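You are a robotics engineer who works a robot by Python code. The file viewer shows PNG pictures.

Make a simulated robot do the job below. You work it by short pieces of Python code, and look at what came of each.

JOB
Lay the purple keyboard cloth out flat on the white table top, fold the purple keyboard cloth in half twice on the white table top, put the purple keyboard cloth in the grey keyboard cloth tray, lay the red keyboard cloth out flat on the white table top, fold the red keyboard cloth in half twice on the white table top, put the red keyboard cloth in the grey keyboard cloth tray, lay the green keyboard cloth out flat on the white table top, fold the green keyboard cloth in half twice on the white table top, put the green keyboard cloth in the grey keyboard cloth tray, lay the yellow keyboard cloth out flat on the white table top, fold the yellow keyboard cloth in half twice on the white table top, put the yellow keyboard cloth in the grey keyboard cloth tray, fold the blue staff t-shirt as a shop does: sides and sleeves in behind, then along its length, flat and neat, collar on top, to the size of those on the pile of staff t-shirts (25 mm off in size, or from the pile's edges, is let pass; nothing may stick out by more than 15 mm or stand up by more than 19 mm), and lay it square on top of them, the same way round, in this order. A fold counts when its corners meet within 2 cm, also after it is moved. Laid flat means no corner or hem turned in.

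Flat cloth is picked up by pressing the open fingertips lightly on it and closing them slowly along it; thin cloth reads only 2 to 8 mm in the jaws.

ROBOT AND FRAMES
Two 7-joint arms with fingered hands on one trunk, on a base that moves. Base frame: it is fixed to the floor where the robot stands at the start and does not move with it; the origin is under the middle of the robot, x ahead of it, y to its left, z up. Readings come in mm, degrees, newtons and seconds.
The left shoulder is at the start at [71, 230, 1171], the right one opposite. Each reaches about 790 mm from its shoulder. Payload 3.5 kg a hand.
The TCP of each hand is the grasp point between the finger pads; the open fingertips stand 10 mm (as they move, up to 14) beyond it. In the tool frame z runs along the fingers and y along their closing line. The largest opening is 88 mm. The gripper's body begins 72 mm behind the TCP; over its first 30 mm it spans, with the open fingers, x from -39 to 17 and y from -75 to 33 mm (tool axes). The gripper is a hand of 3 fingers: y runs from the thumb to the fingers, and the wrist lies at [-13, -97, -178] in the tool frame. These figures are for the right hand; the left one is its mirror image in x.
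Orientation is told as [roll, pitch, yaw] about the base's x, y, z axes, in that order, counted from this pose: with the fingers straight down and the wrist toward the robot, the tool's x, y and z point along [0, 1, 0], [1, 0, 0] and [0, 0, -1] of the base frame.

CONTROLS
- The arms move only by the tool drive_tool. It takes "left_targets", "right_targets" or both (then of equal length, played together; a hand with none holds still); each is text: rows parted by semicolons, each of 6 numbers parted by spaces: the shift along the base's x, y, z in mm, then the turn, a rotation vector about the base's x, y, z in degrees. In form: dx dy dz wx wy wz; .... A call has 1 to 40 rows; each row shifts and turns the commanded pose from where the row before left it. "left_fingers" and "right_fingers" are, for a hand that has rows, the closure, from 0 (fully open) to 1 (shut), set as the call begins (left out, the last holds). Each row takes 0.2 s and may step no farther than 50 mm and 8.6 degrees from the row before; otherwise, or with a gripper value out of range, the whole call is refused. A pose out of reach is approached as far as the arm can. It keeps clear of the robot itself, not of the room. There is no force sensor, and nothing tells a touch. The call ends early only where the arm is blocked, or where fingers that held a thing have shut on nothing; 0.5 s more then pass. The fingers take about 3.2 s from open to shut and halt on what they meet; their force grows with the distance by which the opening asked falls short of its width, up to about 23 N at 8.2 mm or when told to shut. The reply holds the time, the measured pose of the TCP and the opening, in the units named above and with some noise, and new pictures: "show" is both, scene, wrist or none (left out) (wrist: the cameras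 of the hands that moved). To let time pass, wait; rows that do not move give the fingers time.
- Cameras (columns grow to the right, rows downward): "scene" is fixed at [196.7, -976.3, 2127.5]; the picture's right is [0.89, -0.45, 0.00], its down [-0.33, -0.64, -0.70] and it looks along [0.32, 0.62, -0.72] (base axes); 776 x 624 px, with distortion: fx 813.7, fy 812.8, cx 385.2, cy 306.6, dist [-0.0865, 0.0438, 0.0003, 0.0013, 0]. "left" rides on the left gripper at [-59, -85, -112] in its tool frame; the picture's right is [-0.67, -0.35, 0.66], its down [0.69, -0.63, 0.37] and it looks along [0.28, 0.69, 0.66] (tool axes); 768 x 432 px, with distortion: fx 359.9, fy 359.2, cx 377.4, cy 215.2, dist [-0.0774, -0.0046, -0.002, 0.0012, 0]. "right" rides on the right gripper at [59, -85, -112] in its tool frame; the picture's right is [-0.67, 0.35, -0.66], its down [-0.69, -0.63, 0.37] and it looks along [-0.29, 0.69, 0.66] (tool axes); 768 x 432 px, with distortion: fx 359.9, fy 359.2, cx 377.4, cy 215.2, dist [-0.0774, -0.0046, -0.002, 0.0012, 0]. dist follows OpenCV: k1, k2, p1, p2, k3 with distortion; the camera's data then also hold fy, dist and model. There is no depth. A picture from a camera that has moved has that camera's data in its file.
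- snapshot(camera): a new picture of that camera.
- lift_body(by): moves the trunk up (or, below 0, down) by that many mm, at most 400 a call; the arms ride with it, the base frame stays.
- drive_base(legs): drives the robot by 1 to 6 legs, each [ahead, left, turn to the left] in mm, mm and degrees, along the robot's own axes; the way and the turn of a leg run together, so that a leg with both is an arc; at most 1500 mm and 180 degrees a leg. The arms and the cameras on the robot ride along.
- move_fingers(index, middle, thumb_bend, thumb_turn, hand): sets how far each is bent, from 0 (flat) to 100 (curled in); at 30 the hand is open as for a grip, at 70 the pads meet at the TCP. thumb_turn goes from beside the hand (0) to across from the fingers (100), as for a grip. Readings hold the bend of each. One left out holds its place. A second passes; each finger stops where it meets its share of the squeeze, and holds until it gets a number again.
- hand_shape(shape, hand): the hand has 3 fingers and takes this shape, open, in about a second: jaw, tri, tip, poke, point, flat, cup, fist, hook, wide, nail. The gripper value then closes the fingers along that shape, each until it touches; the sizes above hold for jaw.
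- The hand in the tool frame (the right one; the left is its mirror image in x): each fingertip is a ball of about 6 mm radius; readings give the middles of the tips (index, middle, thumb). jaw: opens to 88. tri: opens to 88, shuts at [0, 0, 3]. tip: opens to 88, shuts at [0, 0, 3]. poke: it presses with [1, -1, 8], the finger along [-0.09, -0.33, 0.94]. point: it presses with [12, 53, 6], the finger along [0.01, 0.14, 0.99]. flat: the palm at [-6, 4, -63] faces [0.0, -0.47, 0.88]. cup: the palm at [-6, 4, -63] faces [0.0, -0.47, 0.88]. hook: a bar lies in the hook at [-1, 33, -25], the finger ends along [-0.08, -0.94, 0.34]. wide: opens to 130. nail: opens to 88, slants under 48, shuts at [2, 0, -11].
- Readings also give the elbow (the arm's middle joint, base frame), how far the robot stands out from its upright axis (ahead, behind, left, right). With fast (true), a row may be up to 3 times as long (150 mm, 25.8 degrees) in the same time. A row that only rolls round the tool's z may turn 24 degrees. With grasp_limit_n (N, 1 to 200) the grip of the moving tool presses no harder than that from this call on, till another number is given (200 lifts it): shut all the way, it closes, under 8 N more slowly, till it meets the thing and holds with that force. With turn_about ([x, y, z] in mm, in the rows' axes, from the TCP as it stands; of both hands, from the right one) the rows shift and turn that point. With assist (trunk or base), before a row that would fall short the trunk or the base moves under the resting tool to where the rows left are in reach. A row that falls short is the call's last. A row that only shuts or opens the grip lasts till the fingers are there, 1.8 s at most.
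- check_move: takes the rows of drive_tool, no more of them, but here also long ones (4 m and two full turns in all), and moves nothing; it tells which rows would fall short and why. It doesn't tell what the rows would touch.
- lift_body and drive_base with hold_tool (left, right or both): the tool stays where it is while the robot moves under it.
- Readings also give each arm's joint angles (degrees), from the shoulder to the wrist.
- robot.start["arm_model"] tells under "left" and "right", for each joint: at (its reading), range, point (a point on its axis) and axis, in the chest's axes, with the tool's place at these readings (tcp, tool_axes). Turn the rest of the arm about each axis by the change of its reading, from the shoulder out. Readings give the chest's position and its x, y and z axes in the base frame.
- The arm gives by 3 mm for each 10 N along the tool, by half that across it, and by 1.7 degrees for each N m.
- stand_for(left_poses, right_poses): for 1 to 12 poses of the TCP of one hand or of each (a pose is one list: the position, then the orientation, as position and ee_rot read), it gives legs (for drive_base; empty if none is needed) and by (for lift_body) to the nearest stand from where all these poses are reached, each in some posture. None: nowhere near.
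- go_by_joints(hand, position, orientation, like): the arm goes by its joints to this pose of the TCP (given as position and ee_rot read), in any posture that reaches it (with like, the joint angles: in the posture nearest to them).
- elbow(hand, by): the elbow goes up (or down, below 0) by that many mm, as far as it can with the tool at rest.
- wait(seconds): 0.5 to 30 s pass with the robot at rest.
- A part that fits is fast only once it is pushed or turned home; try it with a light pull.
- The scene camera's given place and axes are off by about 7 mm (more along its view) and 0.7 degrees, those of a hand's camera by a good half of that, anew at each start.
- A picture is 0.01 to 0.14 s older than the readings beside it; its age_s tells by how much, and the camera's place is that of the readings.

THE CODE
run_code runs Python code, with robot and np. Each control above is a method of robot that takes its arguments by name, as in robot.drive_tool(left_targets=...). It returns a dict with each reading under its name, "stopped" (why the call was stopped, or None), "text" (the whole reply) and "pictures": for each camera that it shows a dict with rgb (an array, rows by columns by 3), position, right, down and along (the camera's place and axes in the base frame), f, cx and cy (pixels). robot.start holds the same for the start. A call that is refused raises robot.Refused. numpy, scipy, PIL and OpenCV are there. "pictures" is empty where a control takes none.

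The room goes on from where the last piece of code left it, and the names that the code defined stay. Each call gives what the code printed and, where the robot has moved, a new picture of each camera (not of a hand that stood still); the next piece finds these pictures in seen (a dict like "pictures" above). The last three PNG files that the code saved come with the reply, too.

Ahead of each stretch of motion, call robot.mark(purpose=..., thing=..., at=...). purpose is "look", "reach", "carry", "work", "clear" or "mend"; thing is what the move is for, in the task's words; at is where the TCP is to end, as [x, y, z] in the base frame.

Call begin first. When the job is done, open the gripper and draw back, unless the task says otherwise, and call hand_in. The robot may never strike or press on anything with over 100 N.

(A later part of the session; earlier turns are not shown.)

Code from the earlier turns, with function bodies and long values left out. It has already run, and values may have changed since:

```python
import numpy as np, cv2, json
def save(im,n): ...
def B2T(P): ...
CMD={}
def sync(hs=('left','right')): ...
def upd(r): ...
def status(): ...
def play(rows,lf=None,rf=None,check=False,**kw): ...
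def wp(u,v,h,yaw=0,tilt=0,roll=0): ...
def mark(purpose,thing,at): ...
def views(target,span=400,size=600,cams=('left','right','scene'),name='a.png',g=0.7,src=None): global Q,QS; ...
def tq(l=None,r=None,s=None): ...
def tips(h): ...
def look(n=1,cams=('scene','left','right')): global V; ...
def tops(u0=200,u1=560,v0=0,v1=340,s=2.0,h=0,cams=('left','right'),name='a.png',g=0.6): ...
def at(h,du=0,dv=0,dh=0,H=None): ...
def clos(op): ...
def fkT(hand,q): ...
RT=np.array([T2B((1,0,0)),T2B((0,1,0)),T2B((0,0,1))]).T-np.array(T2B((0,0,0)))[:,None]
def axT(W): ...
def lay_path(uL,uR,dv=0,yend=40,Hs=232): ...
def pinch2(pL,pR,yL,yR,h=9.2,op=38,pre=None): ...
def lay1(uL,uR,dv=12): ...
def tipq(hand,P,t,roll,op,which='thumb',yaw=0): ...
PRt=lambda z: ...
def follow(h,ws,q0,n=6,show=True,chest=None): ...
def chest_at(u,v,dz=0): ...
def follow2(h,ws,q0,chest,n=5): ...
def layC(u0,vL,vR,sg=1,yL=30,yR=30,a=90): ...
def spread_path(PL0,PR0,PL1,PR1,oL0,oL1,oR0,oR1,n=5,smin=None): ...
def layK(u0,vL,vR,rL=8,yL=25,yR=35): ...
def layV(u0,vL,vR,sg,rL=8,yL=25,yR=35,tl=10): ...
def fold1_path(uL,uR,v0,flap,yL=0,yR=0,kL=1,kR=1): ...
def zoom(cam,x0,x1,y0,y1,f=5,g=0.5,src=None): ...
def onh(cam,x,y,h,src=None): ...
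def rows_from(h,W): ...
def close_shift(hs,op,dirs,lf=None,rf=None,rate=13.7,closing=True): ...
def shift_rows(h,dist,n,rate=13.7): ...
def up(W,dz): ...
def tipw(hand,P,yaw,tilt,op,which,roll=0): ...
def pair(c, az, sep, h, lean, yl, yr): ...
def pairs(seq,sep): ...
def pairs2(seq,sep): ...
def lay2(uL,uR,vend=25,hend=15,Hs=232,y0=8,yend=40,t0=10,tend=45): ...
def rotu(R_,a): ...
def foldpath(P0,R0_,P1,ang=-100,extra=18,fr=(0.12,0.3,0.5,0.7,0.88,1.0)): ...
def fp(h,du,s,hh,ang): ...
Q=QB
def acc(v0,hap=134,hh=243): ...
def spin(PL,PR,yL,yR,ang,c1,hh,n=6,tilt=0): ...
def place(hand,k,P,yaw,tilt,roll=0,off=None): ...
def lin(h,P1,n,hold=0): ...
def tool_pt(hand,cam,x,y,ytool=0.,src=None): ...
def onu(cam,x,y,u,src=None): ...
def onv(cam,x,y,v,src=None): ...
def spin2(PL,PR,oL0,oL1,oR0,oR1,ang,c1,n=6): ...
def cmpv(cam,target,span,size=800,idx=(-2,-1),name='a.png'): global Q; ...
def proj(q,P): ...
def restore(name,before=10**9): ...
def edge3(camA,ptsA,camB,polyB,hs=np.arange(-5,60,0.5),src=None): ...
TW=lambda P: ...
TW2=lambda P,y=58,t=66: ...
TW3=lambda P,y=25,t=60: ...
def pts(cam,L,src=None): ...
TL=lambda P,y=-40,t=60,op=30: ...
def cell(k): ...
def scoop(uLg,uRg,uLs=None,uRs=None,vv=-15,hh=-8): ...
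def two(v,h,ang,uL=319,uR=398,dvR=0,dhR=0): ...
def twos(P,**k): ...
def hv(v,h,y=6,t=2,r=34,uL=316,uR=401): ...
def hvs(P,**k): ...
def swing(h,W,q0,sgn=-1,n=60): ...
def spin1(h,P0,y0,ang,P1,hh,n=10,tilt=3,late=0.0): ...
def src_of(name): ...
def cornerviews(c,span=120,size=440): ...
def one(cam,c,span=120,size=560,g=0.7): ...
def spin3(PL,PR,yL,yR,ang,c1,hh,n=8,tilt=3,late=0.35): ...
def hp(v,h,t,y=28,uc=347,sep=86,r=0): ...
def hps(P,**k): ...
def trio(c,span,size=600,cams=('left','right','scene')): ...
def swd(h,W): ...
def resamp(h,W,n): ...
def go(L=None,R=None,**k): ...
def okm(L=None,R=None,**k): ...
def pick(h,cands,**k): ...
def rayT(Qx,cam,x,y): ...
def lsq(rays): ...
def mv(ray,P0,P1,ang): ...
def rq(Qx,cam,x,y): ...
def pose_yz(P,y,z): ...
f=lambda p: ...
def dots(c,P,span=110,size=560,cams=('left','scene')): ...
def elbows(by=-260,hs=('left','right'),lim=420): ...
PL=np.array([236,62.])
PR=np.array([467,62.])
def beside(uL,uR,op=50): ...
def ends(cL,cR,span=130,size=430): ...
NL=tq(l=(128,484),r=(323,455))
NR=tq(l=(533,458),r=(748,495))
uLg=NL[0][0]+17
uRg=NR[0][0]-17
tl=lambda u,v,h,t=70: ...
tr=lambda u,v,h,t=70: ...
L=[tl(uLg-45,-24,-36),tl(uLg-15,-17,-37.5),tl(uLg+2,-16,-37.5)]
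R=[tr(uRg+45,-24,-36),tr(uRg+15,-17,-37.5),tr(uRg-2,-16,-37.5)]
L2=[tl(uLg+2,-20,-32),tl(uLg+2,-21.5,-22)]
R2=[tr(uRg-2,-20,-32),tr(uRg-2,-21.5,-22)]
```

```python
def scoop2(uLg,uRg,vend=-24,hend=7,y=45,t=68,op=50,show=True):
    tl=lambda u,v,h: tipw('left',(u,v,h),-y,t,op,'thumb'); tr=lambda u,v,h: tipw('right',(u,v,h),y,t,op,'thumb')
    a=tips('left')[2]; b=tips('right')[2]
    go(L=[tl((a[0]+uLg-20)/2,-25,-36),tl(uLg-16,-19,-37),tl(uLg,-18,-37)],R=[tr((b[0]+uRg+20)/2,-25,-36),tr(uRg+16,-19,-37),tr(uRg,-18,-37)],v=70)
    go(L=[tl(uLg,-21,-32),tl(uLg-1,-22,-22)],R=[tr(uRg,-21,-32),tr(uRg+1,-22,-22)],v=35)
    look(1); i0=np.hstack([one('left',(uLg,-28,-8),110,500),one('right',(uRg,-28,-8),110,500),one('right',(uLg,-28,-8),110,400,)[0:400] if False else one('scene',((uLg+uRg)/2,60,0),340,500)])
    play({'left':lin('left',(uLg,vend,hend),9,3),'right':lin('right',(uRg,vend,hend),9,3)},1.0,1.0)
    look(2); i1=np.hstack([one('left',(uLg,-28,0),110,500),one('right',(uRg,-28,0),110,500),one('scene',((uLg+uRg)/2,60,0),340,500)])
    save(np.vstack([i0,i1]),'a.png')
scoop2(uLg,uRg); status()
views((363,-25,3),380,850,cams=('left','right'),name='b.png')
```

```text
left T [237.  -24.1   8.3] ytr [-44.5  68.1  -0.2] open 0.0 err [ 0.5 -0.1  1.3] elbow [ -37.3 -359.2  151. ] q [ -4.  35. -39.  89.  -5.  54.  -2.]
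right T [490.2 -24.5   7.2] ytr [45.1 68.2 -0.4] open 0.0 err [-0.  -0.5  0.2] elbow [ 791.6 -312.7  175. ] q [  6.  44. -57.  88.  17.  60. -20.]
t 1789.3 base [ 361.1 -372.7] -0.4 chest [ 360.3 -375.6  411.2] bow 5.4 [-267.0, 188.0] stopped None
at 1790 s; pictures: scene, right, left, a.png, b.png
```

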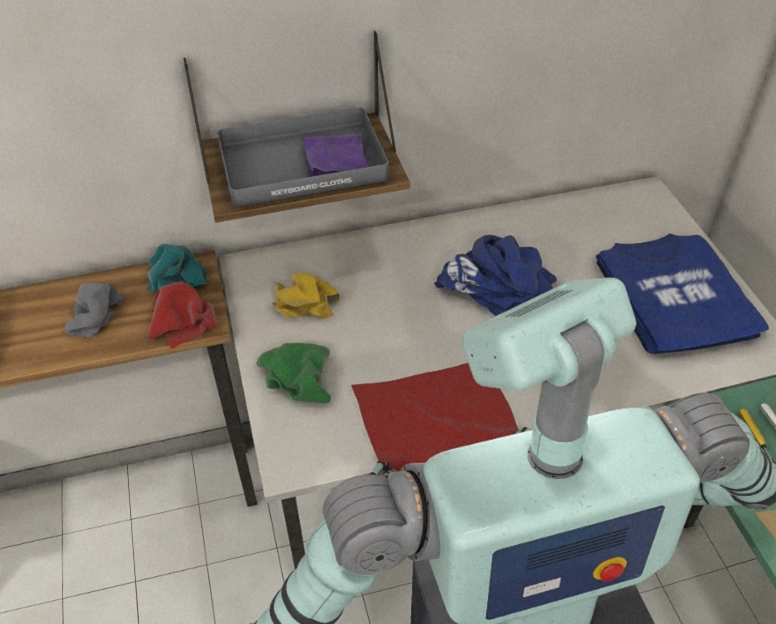

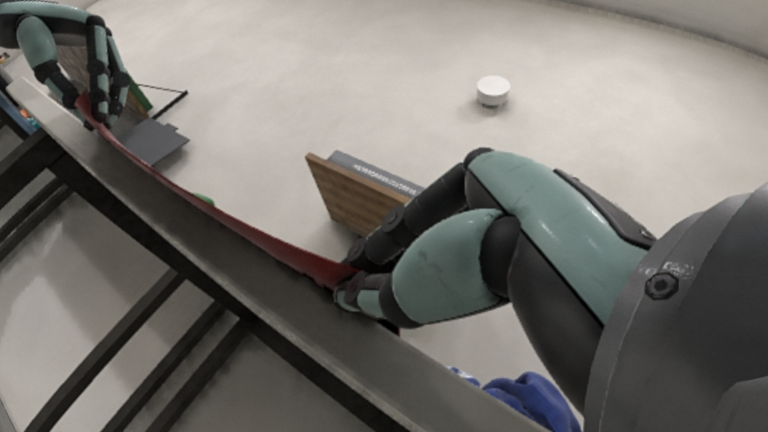

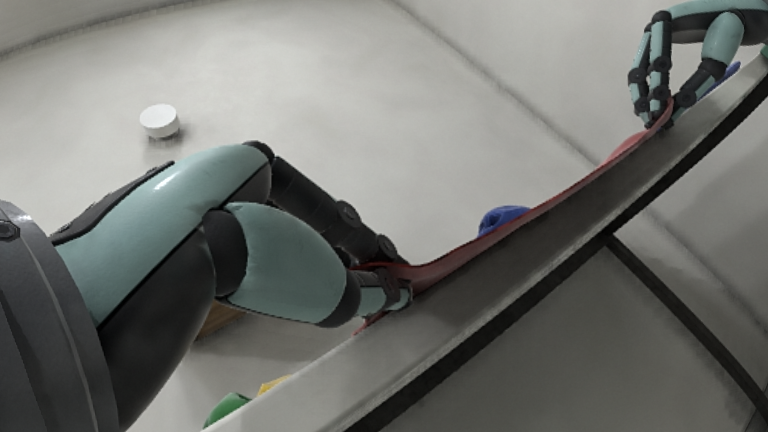

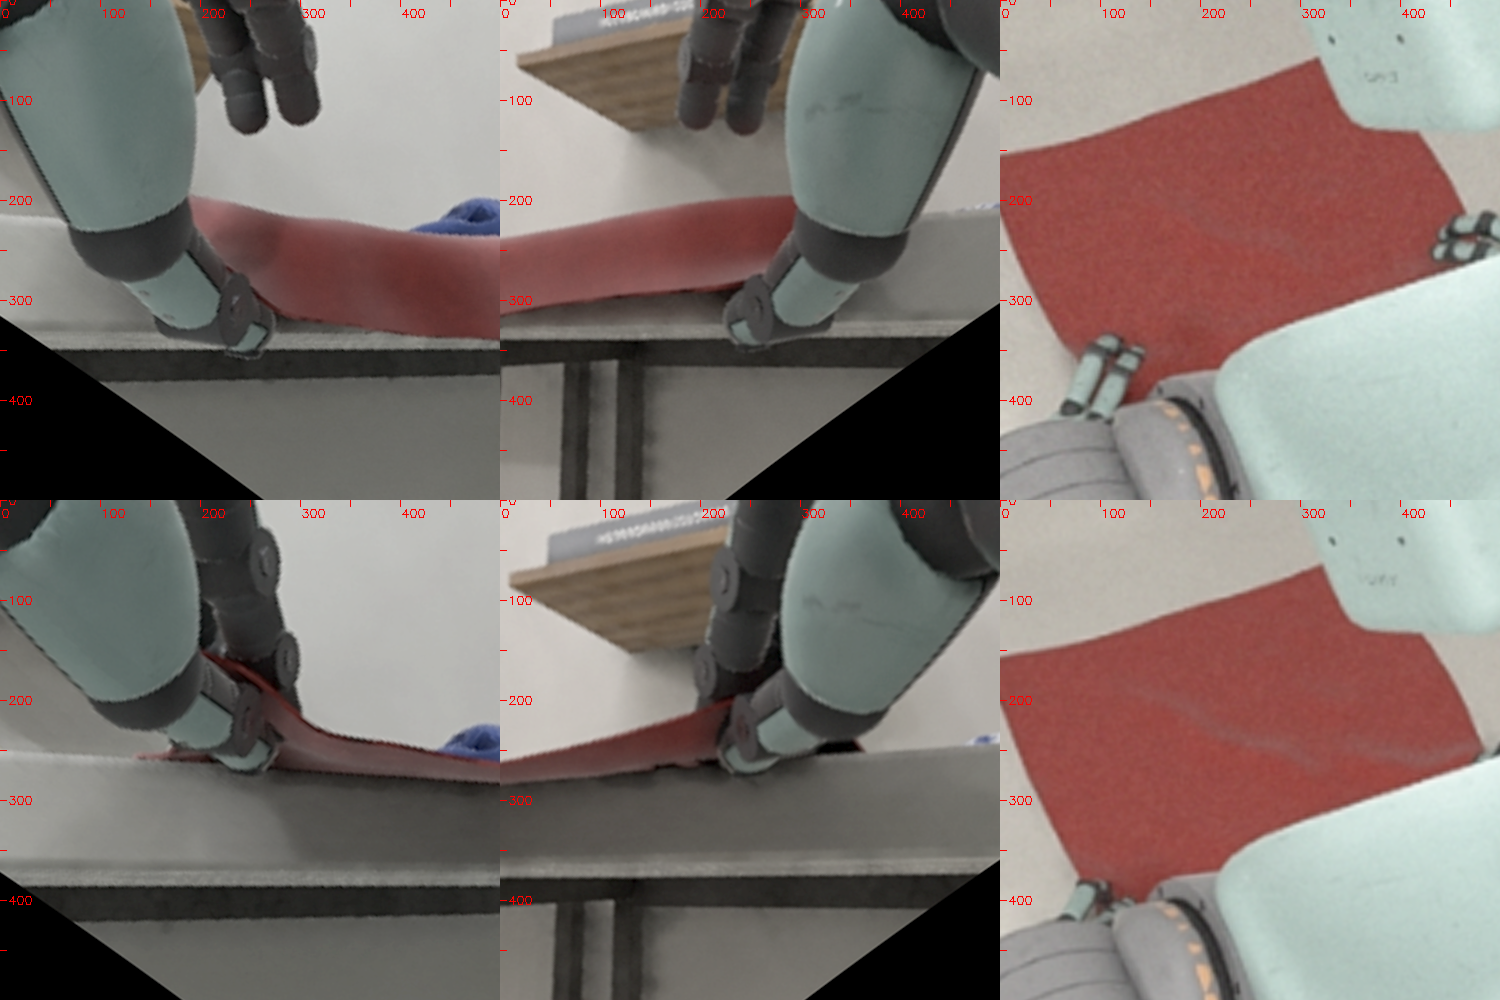

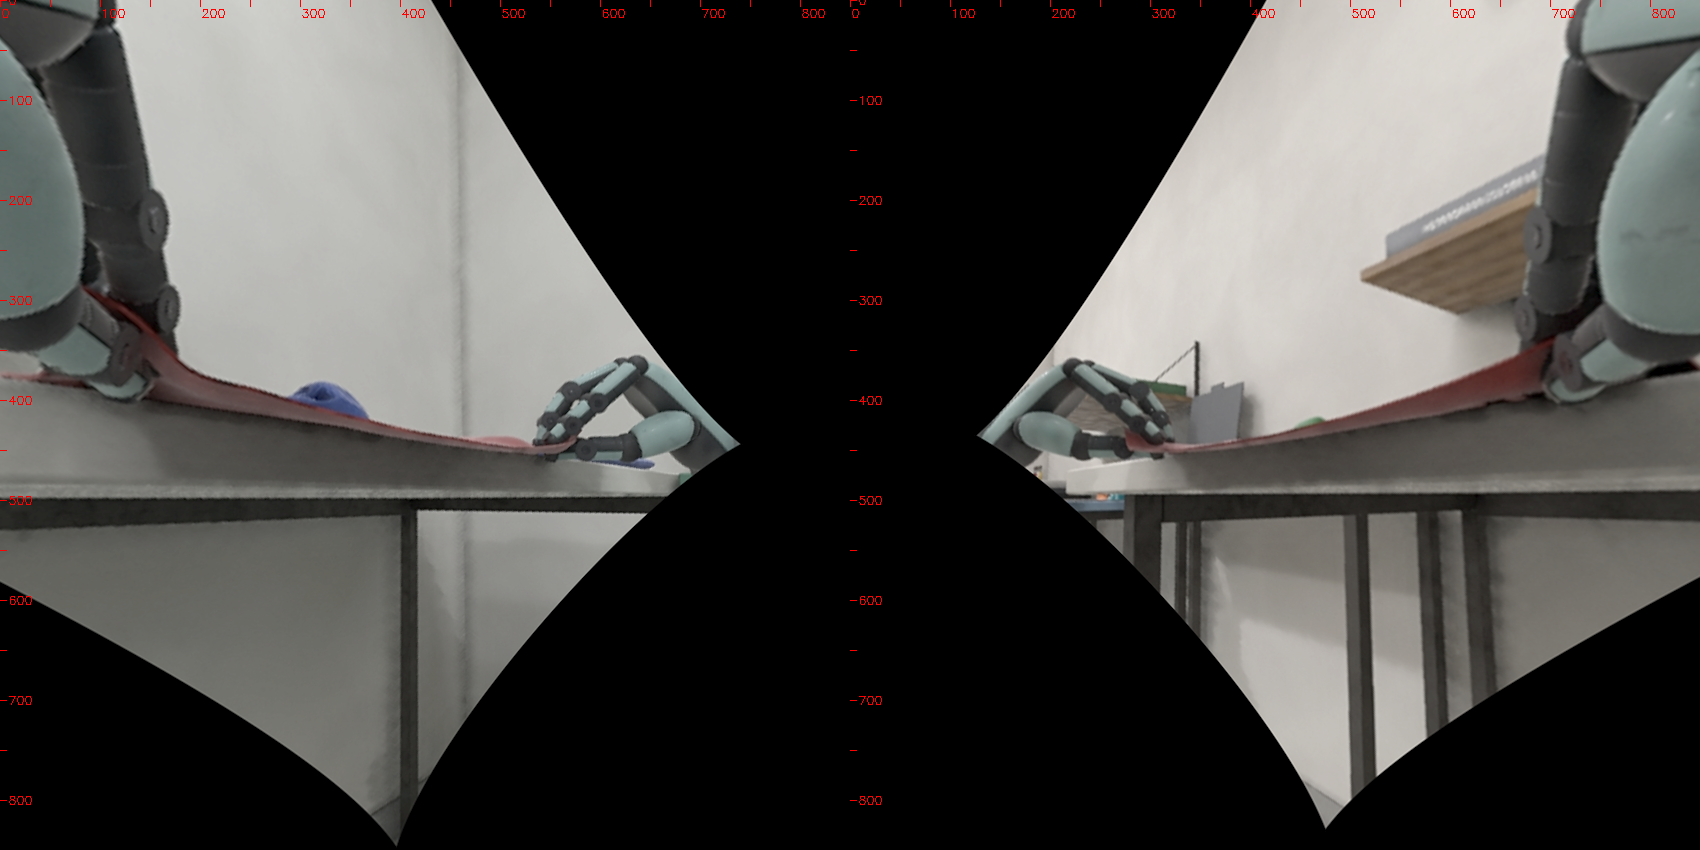

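```python
sync()
F0={'left':(B2T(CMD['left'][0]),wp(0,0,0,-40,60,0)[1]),'right':(B2T(CMD['right'][0]),wp(0,0,0,40,60,0)[1])}
def fpath(P,duL,duR): return [fp('left',duL*f,s,h,a) for f,s,h,a in P],[fp('right',duR*f,s,h,a) for f,s,h,a in P]
mark('work','red keyboard cloth',(488,180,17))
L,R=fpath([(0.2,16,42,-8),(0.5,52,84,-28),(0.8,98,124,-50)],-6,-2.5)
go(L=L,R=R,v=130)
r=robot.drive_base(legs=[[85,0,0]],hold_tool='both'); upd(r); sync(); status()
L,R=fpath([(1,127,95,-68),(1,163,56,-85),(1,185,33,-98)],-6,-2.5)
if go(L=L,R=R,check=True):
    go(L=L,R=R,v=100); look(4); status()
    tops(170,540,30,260,1.6,1,cams=['left','right','scene'],name='a.png')
    views((225,190,12),130,600,cams=('left','right','scene'),name='b.png'); QL=dict(Q)
    views((495,190,12),130,600,cams=('left','right','scene'),name='c.png'); QR=dict(Q)
```

```text
left T [232.3  75.7 123. ] ytr [-19.4  15.4 -30.8] open 0.0 err [0. 0. 0.] elbow [-126.3 -202.1  239. ] q [  8.  58. -31. 133.  50. -40.  56.]
right T [487.5  75.4 123.6] ytr [19.7 15.1 30.5] open 0.0 err [0. 0. 0.] elbow [ 775.2 -248.7  161. ] q [ -0.  37. -15. 133.  66. -62.  37.]
t 1794.6 base [ 357.  -285.6] -0.4 chest [ 360.1 -287.8  411. ] bow 5.5 [-267.0, 188.0] stopped None
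8 rows: every row is in reach
left T [231.6 161.   33.2] ytr [-21.6 -29.9 -47.3] open 0.0 err [0.5 0.1 0.2] elbow [-59.  -50.1 254. ] q [ 43.  48. -52.  83. 114. -66.  46.]
right T [488.2 160.7  32.3] ytr [ 21.7 -30.2  47.4] open 0.0 err [ 0.6  0.2 -0.7] elbow [742.8 -78.8 197. ] q [ 33.  35. -29.  81. 104. -86.  53.]
t 1796.7 base [ 357.  -285.7] -0.4 chest [ 360.3 -286.2  411.1] bow 5.5 [-267.0, 188.0] stopped None
at 1797 s; pictures: scene, right, left, a.png, b.png, c.png
```

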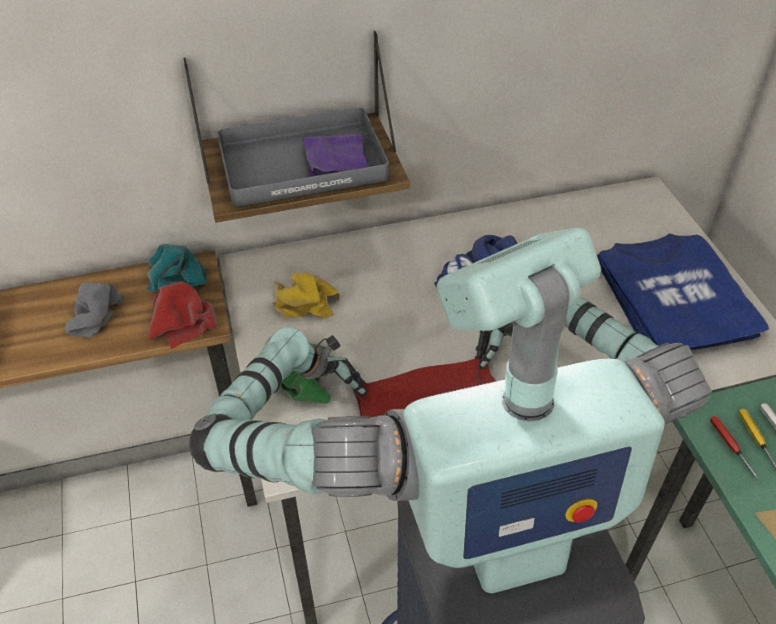

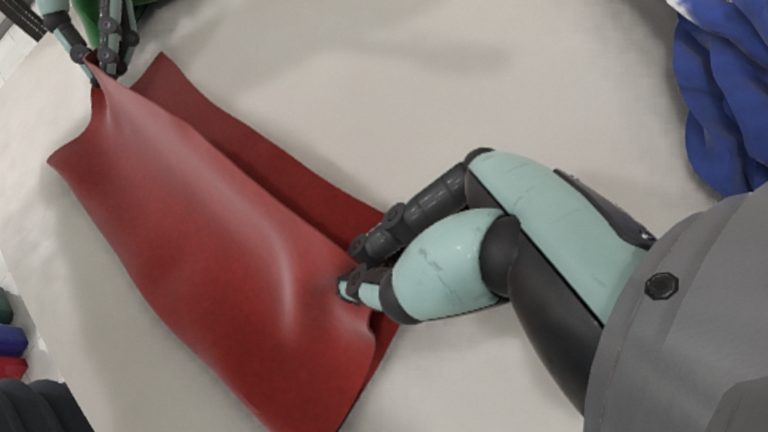

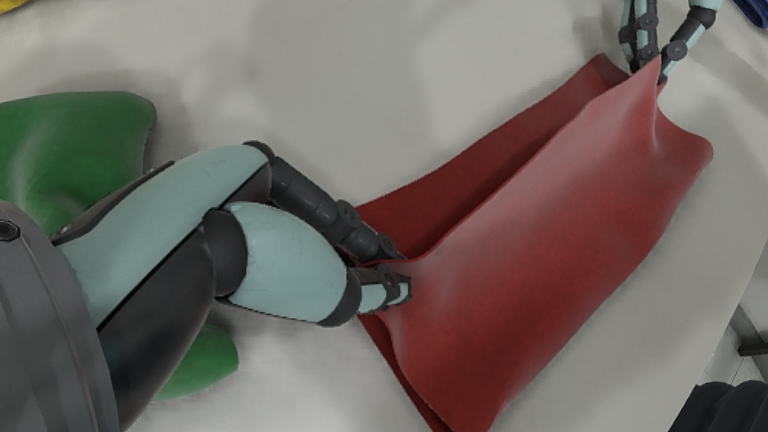

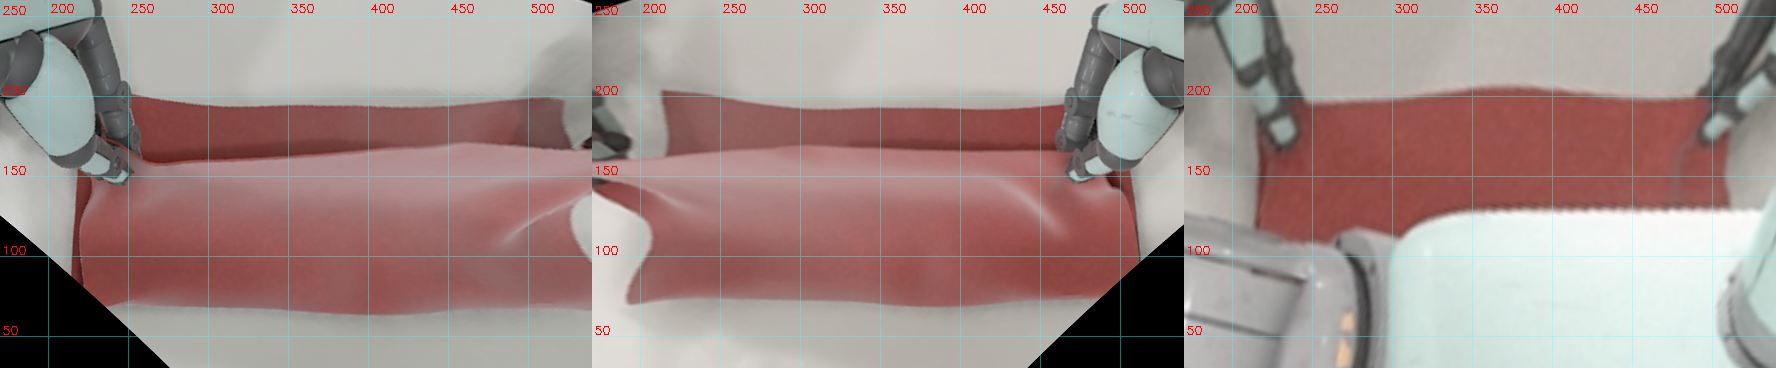

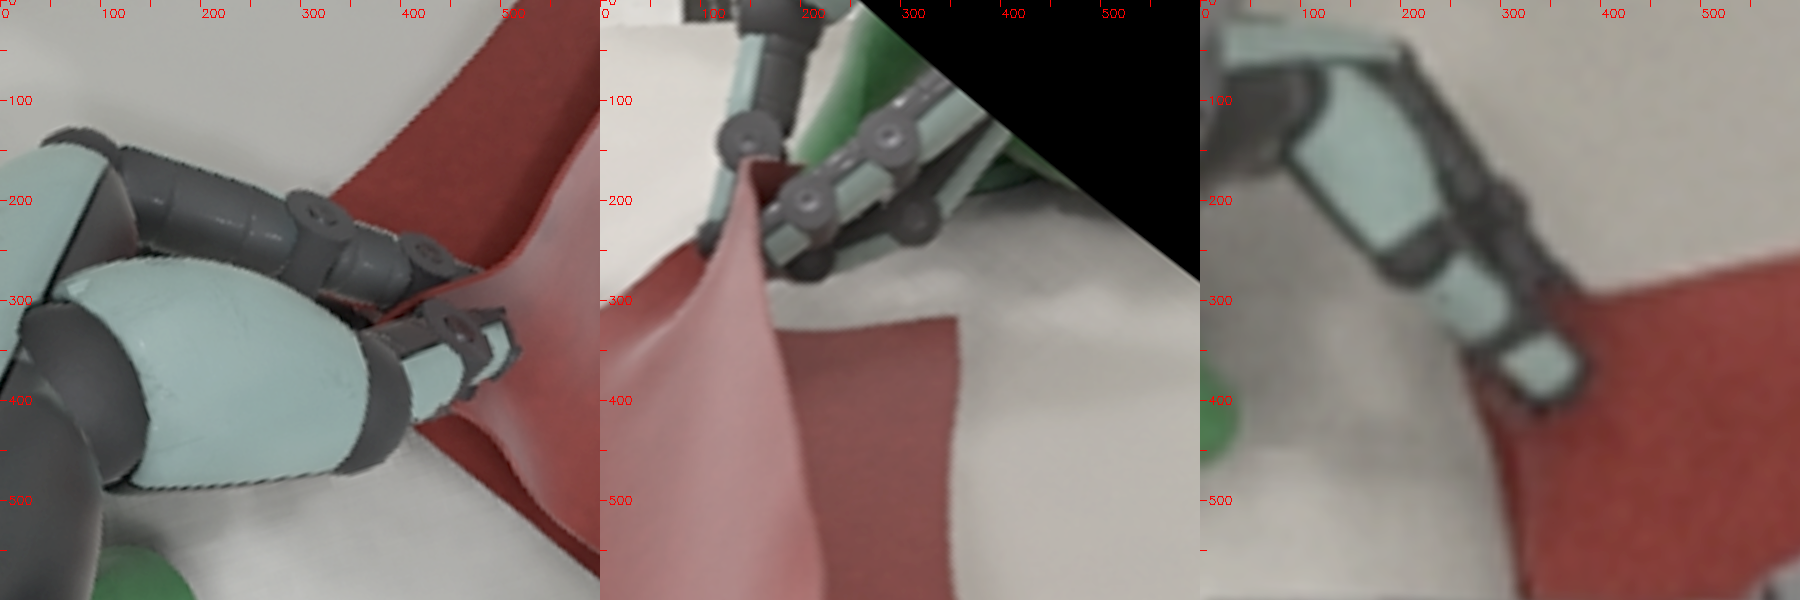

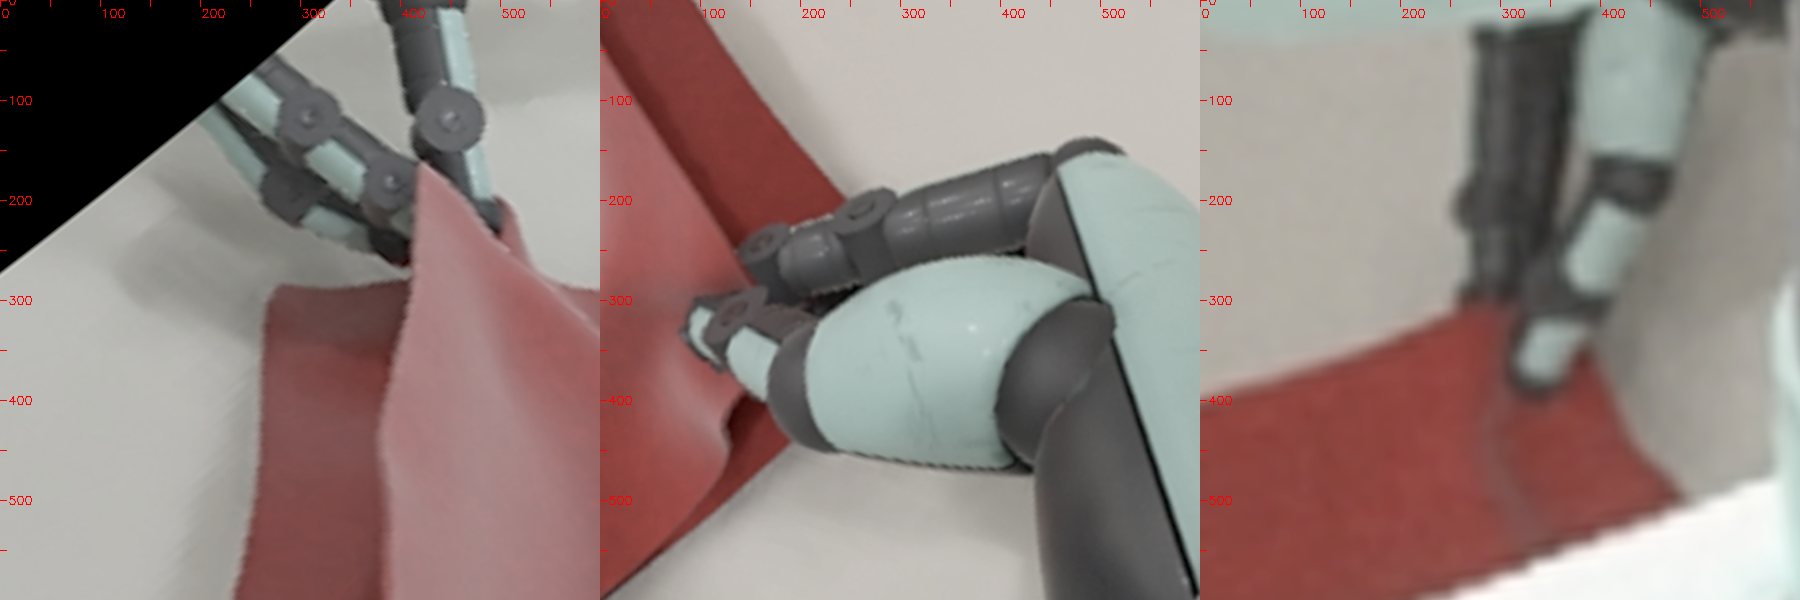

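```python
L=[wp(230.5,172,27,-5,-38,-32),wp(230,181,18,10,-45,-17)]; R=[wp(488.5,173,27,8,-38,34),wp(488.5,183,18,-4,-45,20)]
if go(L=L,R=R,check=True):
    go(L=L,R=R,v=50,w=28); look(4); status(); print(tips('left'),tips('right'))
    tops(170,540,30,260,2.4,3,cams=['left','right'],name='a.png')
    views((222,192,8),100,600,cams=('left','right','scene'),name='b.png'); QL=dict(Q)
    views((498,192,8),100,600,cams=('left','right','scene'),name='c.png'); QR=dict(Q)
```

```text
6 rows: every row is in reach
left T [229.8 181.3  18.4] ytr [ 10.1 -45.  -16.8] open 0.0 err [-0.2  0.3  0.4] elbow [-19.9   7.1 294. ] q [ 59.  43. -68.  78. 106. -80.  85.]
right T [488.6 183.9  18.4] ytr [ -4.4 -44.7  19.7] open 0.0 err [0.1 0.9 0.4] elbow [716.4 -20.9 234. ] q [ 47.  33. -44.  74.  98. -98.  83.]
t 1798.4 base [ 357.  -285.7] -0.4 chest [ 360.5 -284.8  411.1] bow 5.6 [-267.0, 188.0] stopped None
[[236.1 183.3  15.3]
 [221.5 174.5  15.7]
 [232.2 178.3  19.1]] [[481.5 185.8  14.4]
 [495.3 177.   15. ]
 [486.9 180.6  18.9]]
at 1799 s; pictures: scene, right, left, a.png, b.png, c.png
```

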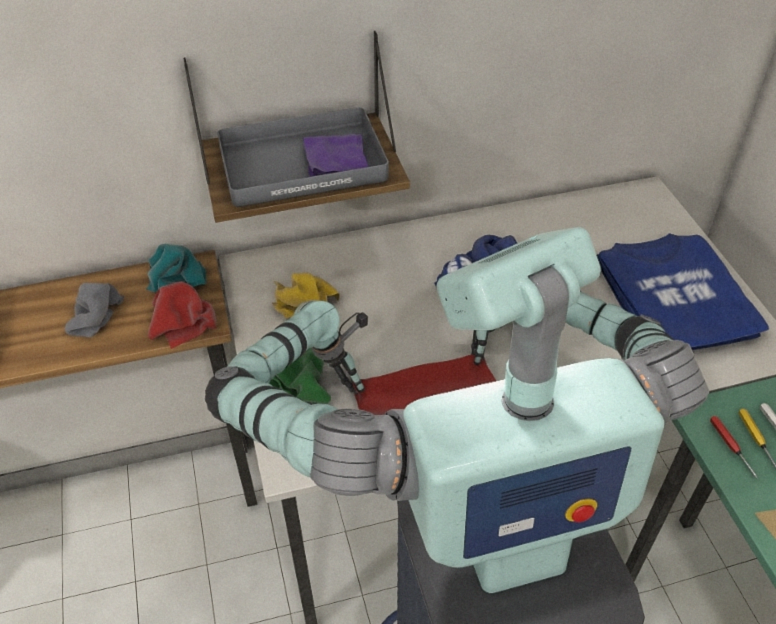

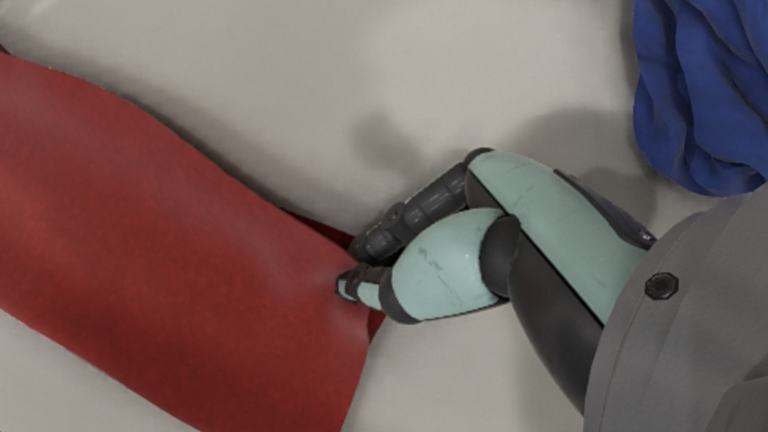

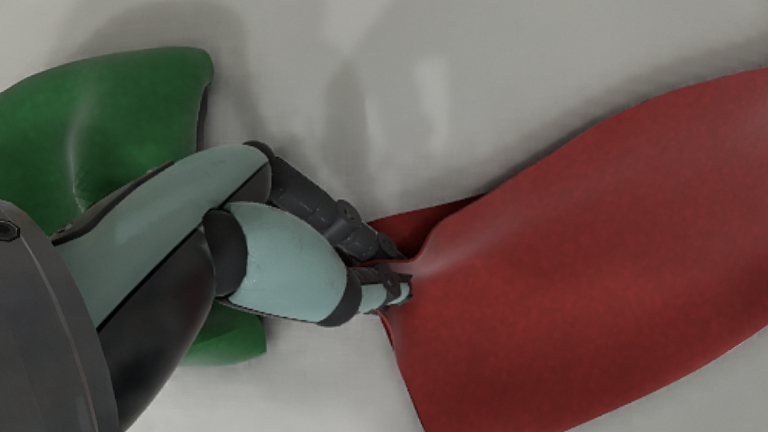

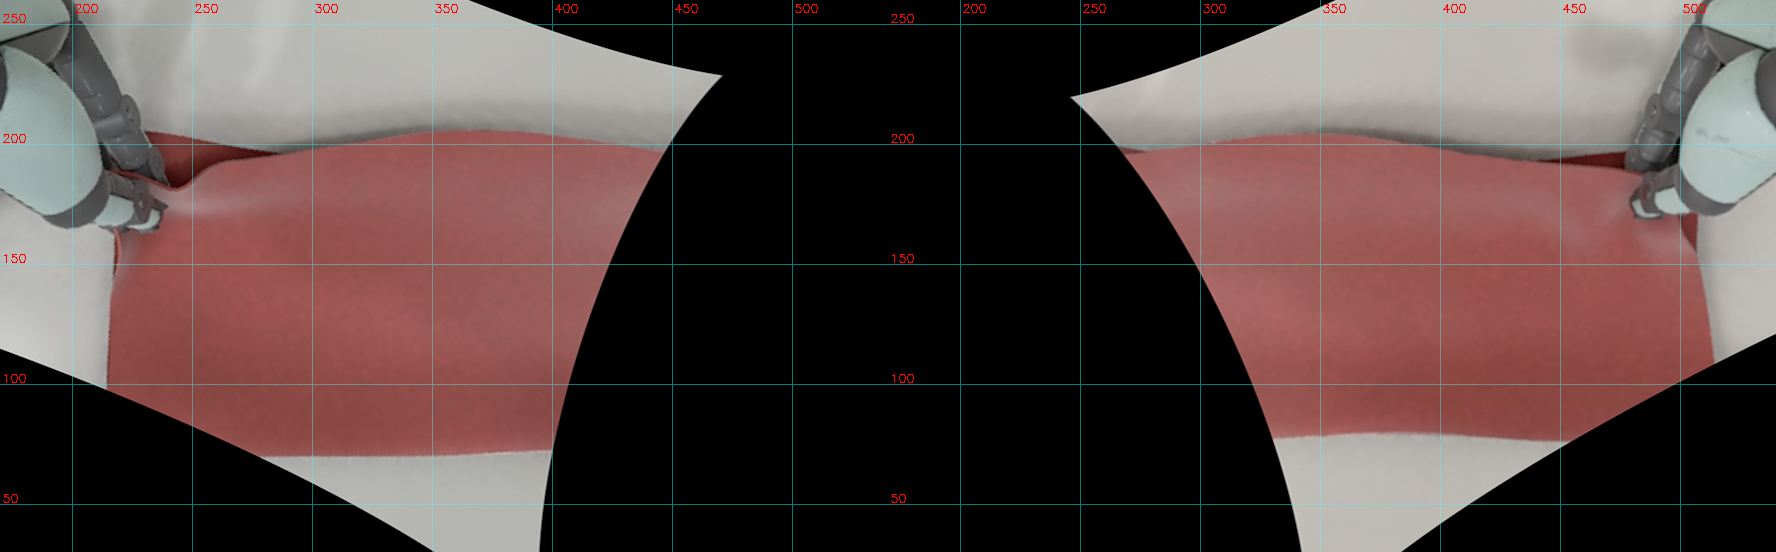

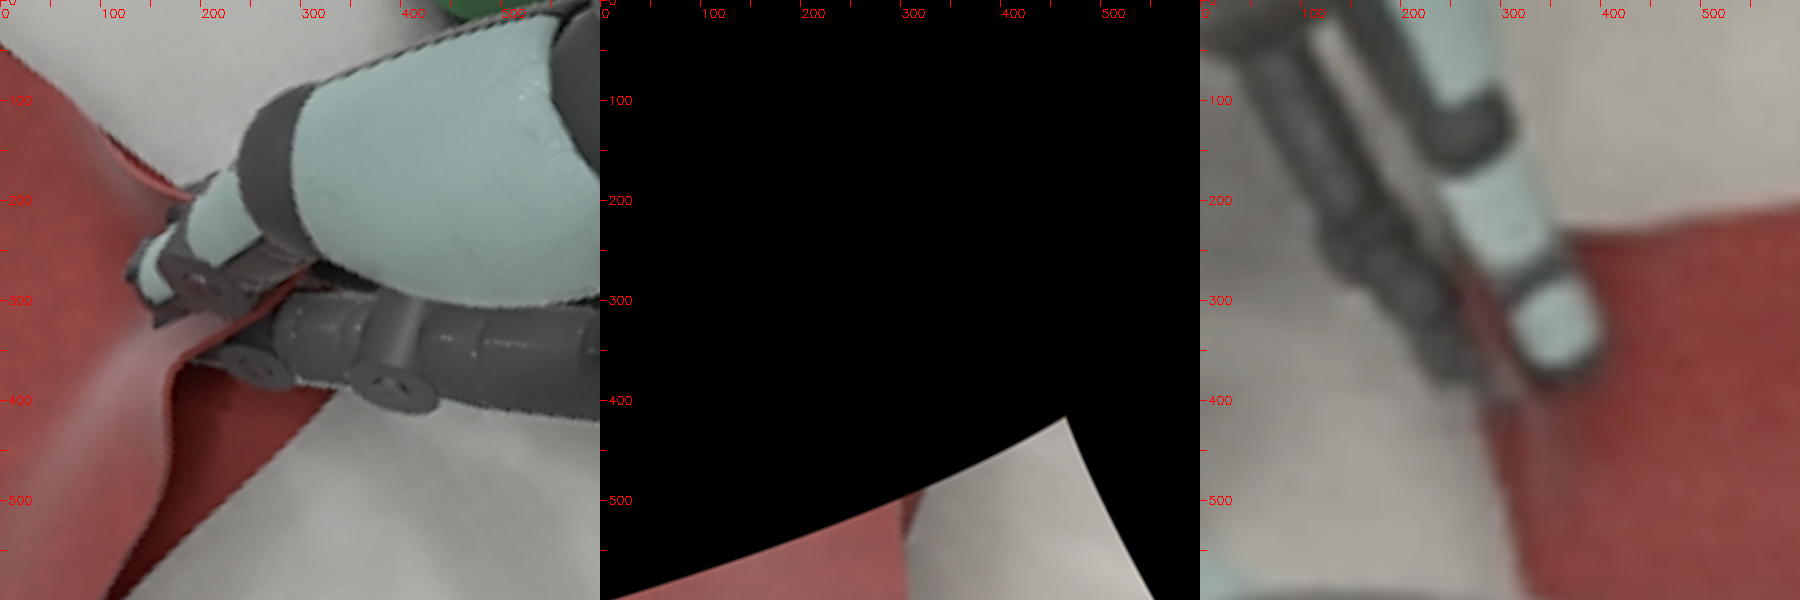

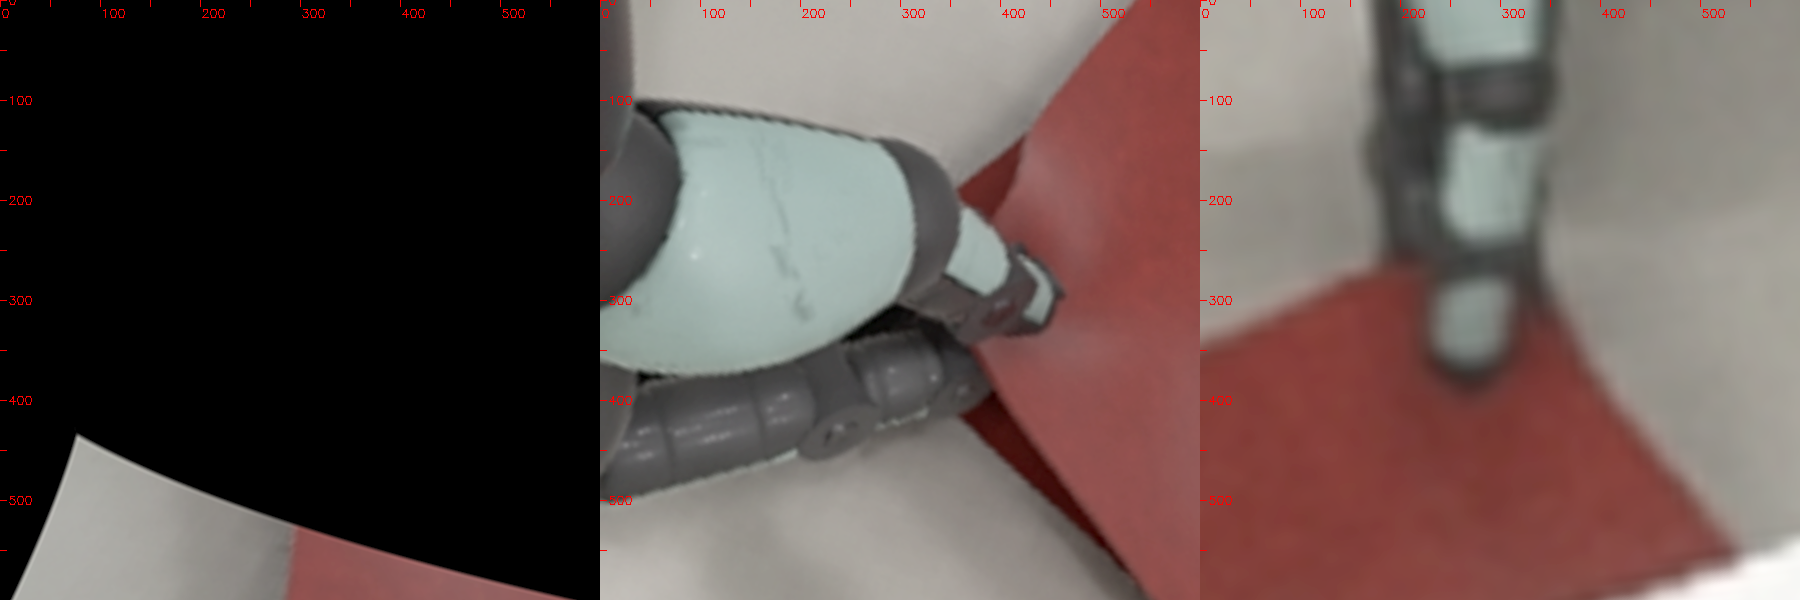

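```python
go(L=at('left',0,-2,-1),R=at('right',0,-4,-1),v=20)
mark('clear','red keyboard cloth',(530,195,70))
for h in('left','right'): upd(robot.move_fingers(index=70,middle=70,thumb_bend=46,hand=h))
sync(); look(1); a=np.hstack([one('left',(230,185,8),110,500),one('right',(490,185,8),110,500)])
go(L=[wp(214,184,19,6,-42,-10),wp(197,190,24,2,-38,-4),wp(190,190,60,-10,-25,0)],R=[wp(505,186,18,-4,-44,18),wp(523,192,20,-2,-42,16),wp(530,192,60,8,-25,5)],v=60)
mark('reach','red keyboard cloth',(452,140,10))
go(L=wp(235,150,75,-50,0,0),R=wp(480,150,75,-5,0,0),lf=clos(8),rf=clos(8),w=45); look(4); status()
tops(170,540,30,260,2.4,3,cams=['left','right'],name='a.png')
views((222,195,4),100,600,cams=('left','right','scene'),name='b.png'); QL=dict(Q)
views((498,195,4),100,600,cams=('left','right','scene'),name='c.png'); QR=dict(Q)
```

```text
left T [234.9 150.1  74.3] ytr [-49.9  -0.1   0. ] open 8.6 err [-0.1  0.1 -0.7] elbow [-91.8 -44.7 310. ] q [ 50.  59. -64. 115.  66. -54.  36.]
right T [479.3 150.4  75.4] ytr [-4.5  0.2 -0.1] open 7.2 err [-0.7  0.4  0.4] elbow [744.8 -64.  210. ] q [  38.   38.  -51.  119.   50. -112.  107.]
t 1806.5 base [ 357.  -285.7] -0.4 chest [ 360.1 -285.8  411.1] bow 5.6 [-267.0, 188.0] stopped None
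at 1806 s; pictures: scene, right, left, a.png, b.png, c.png
```

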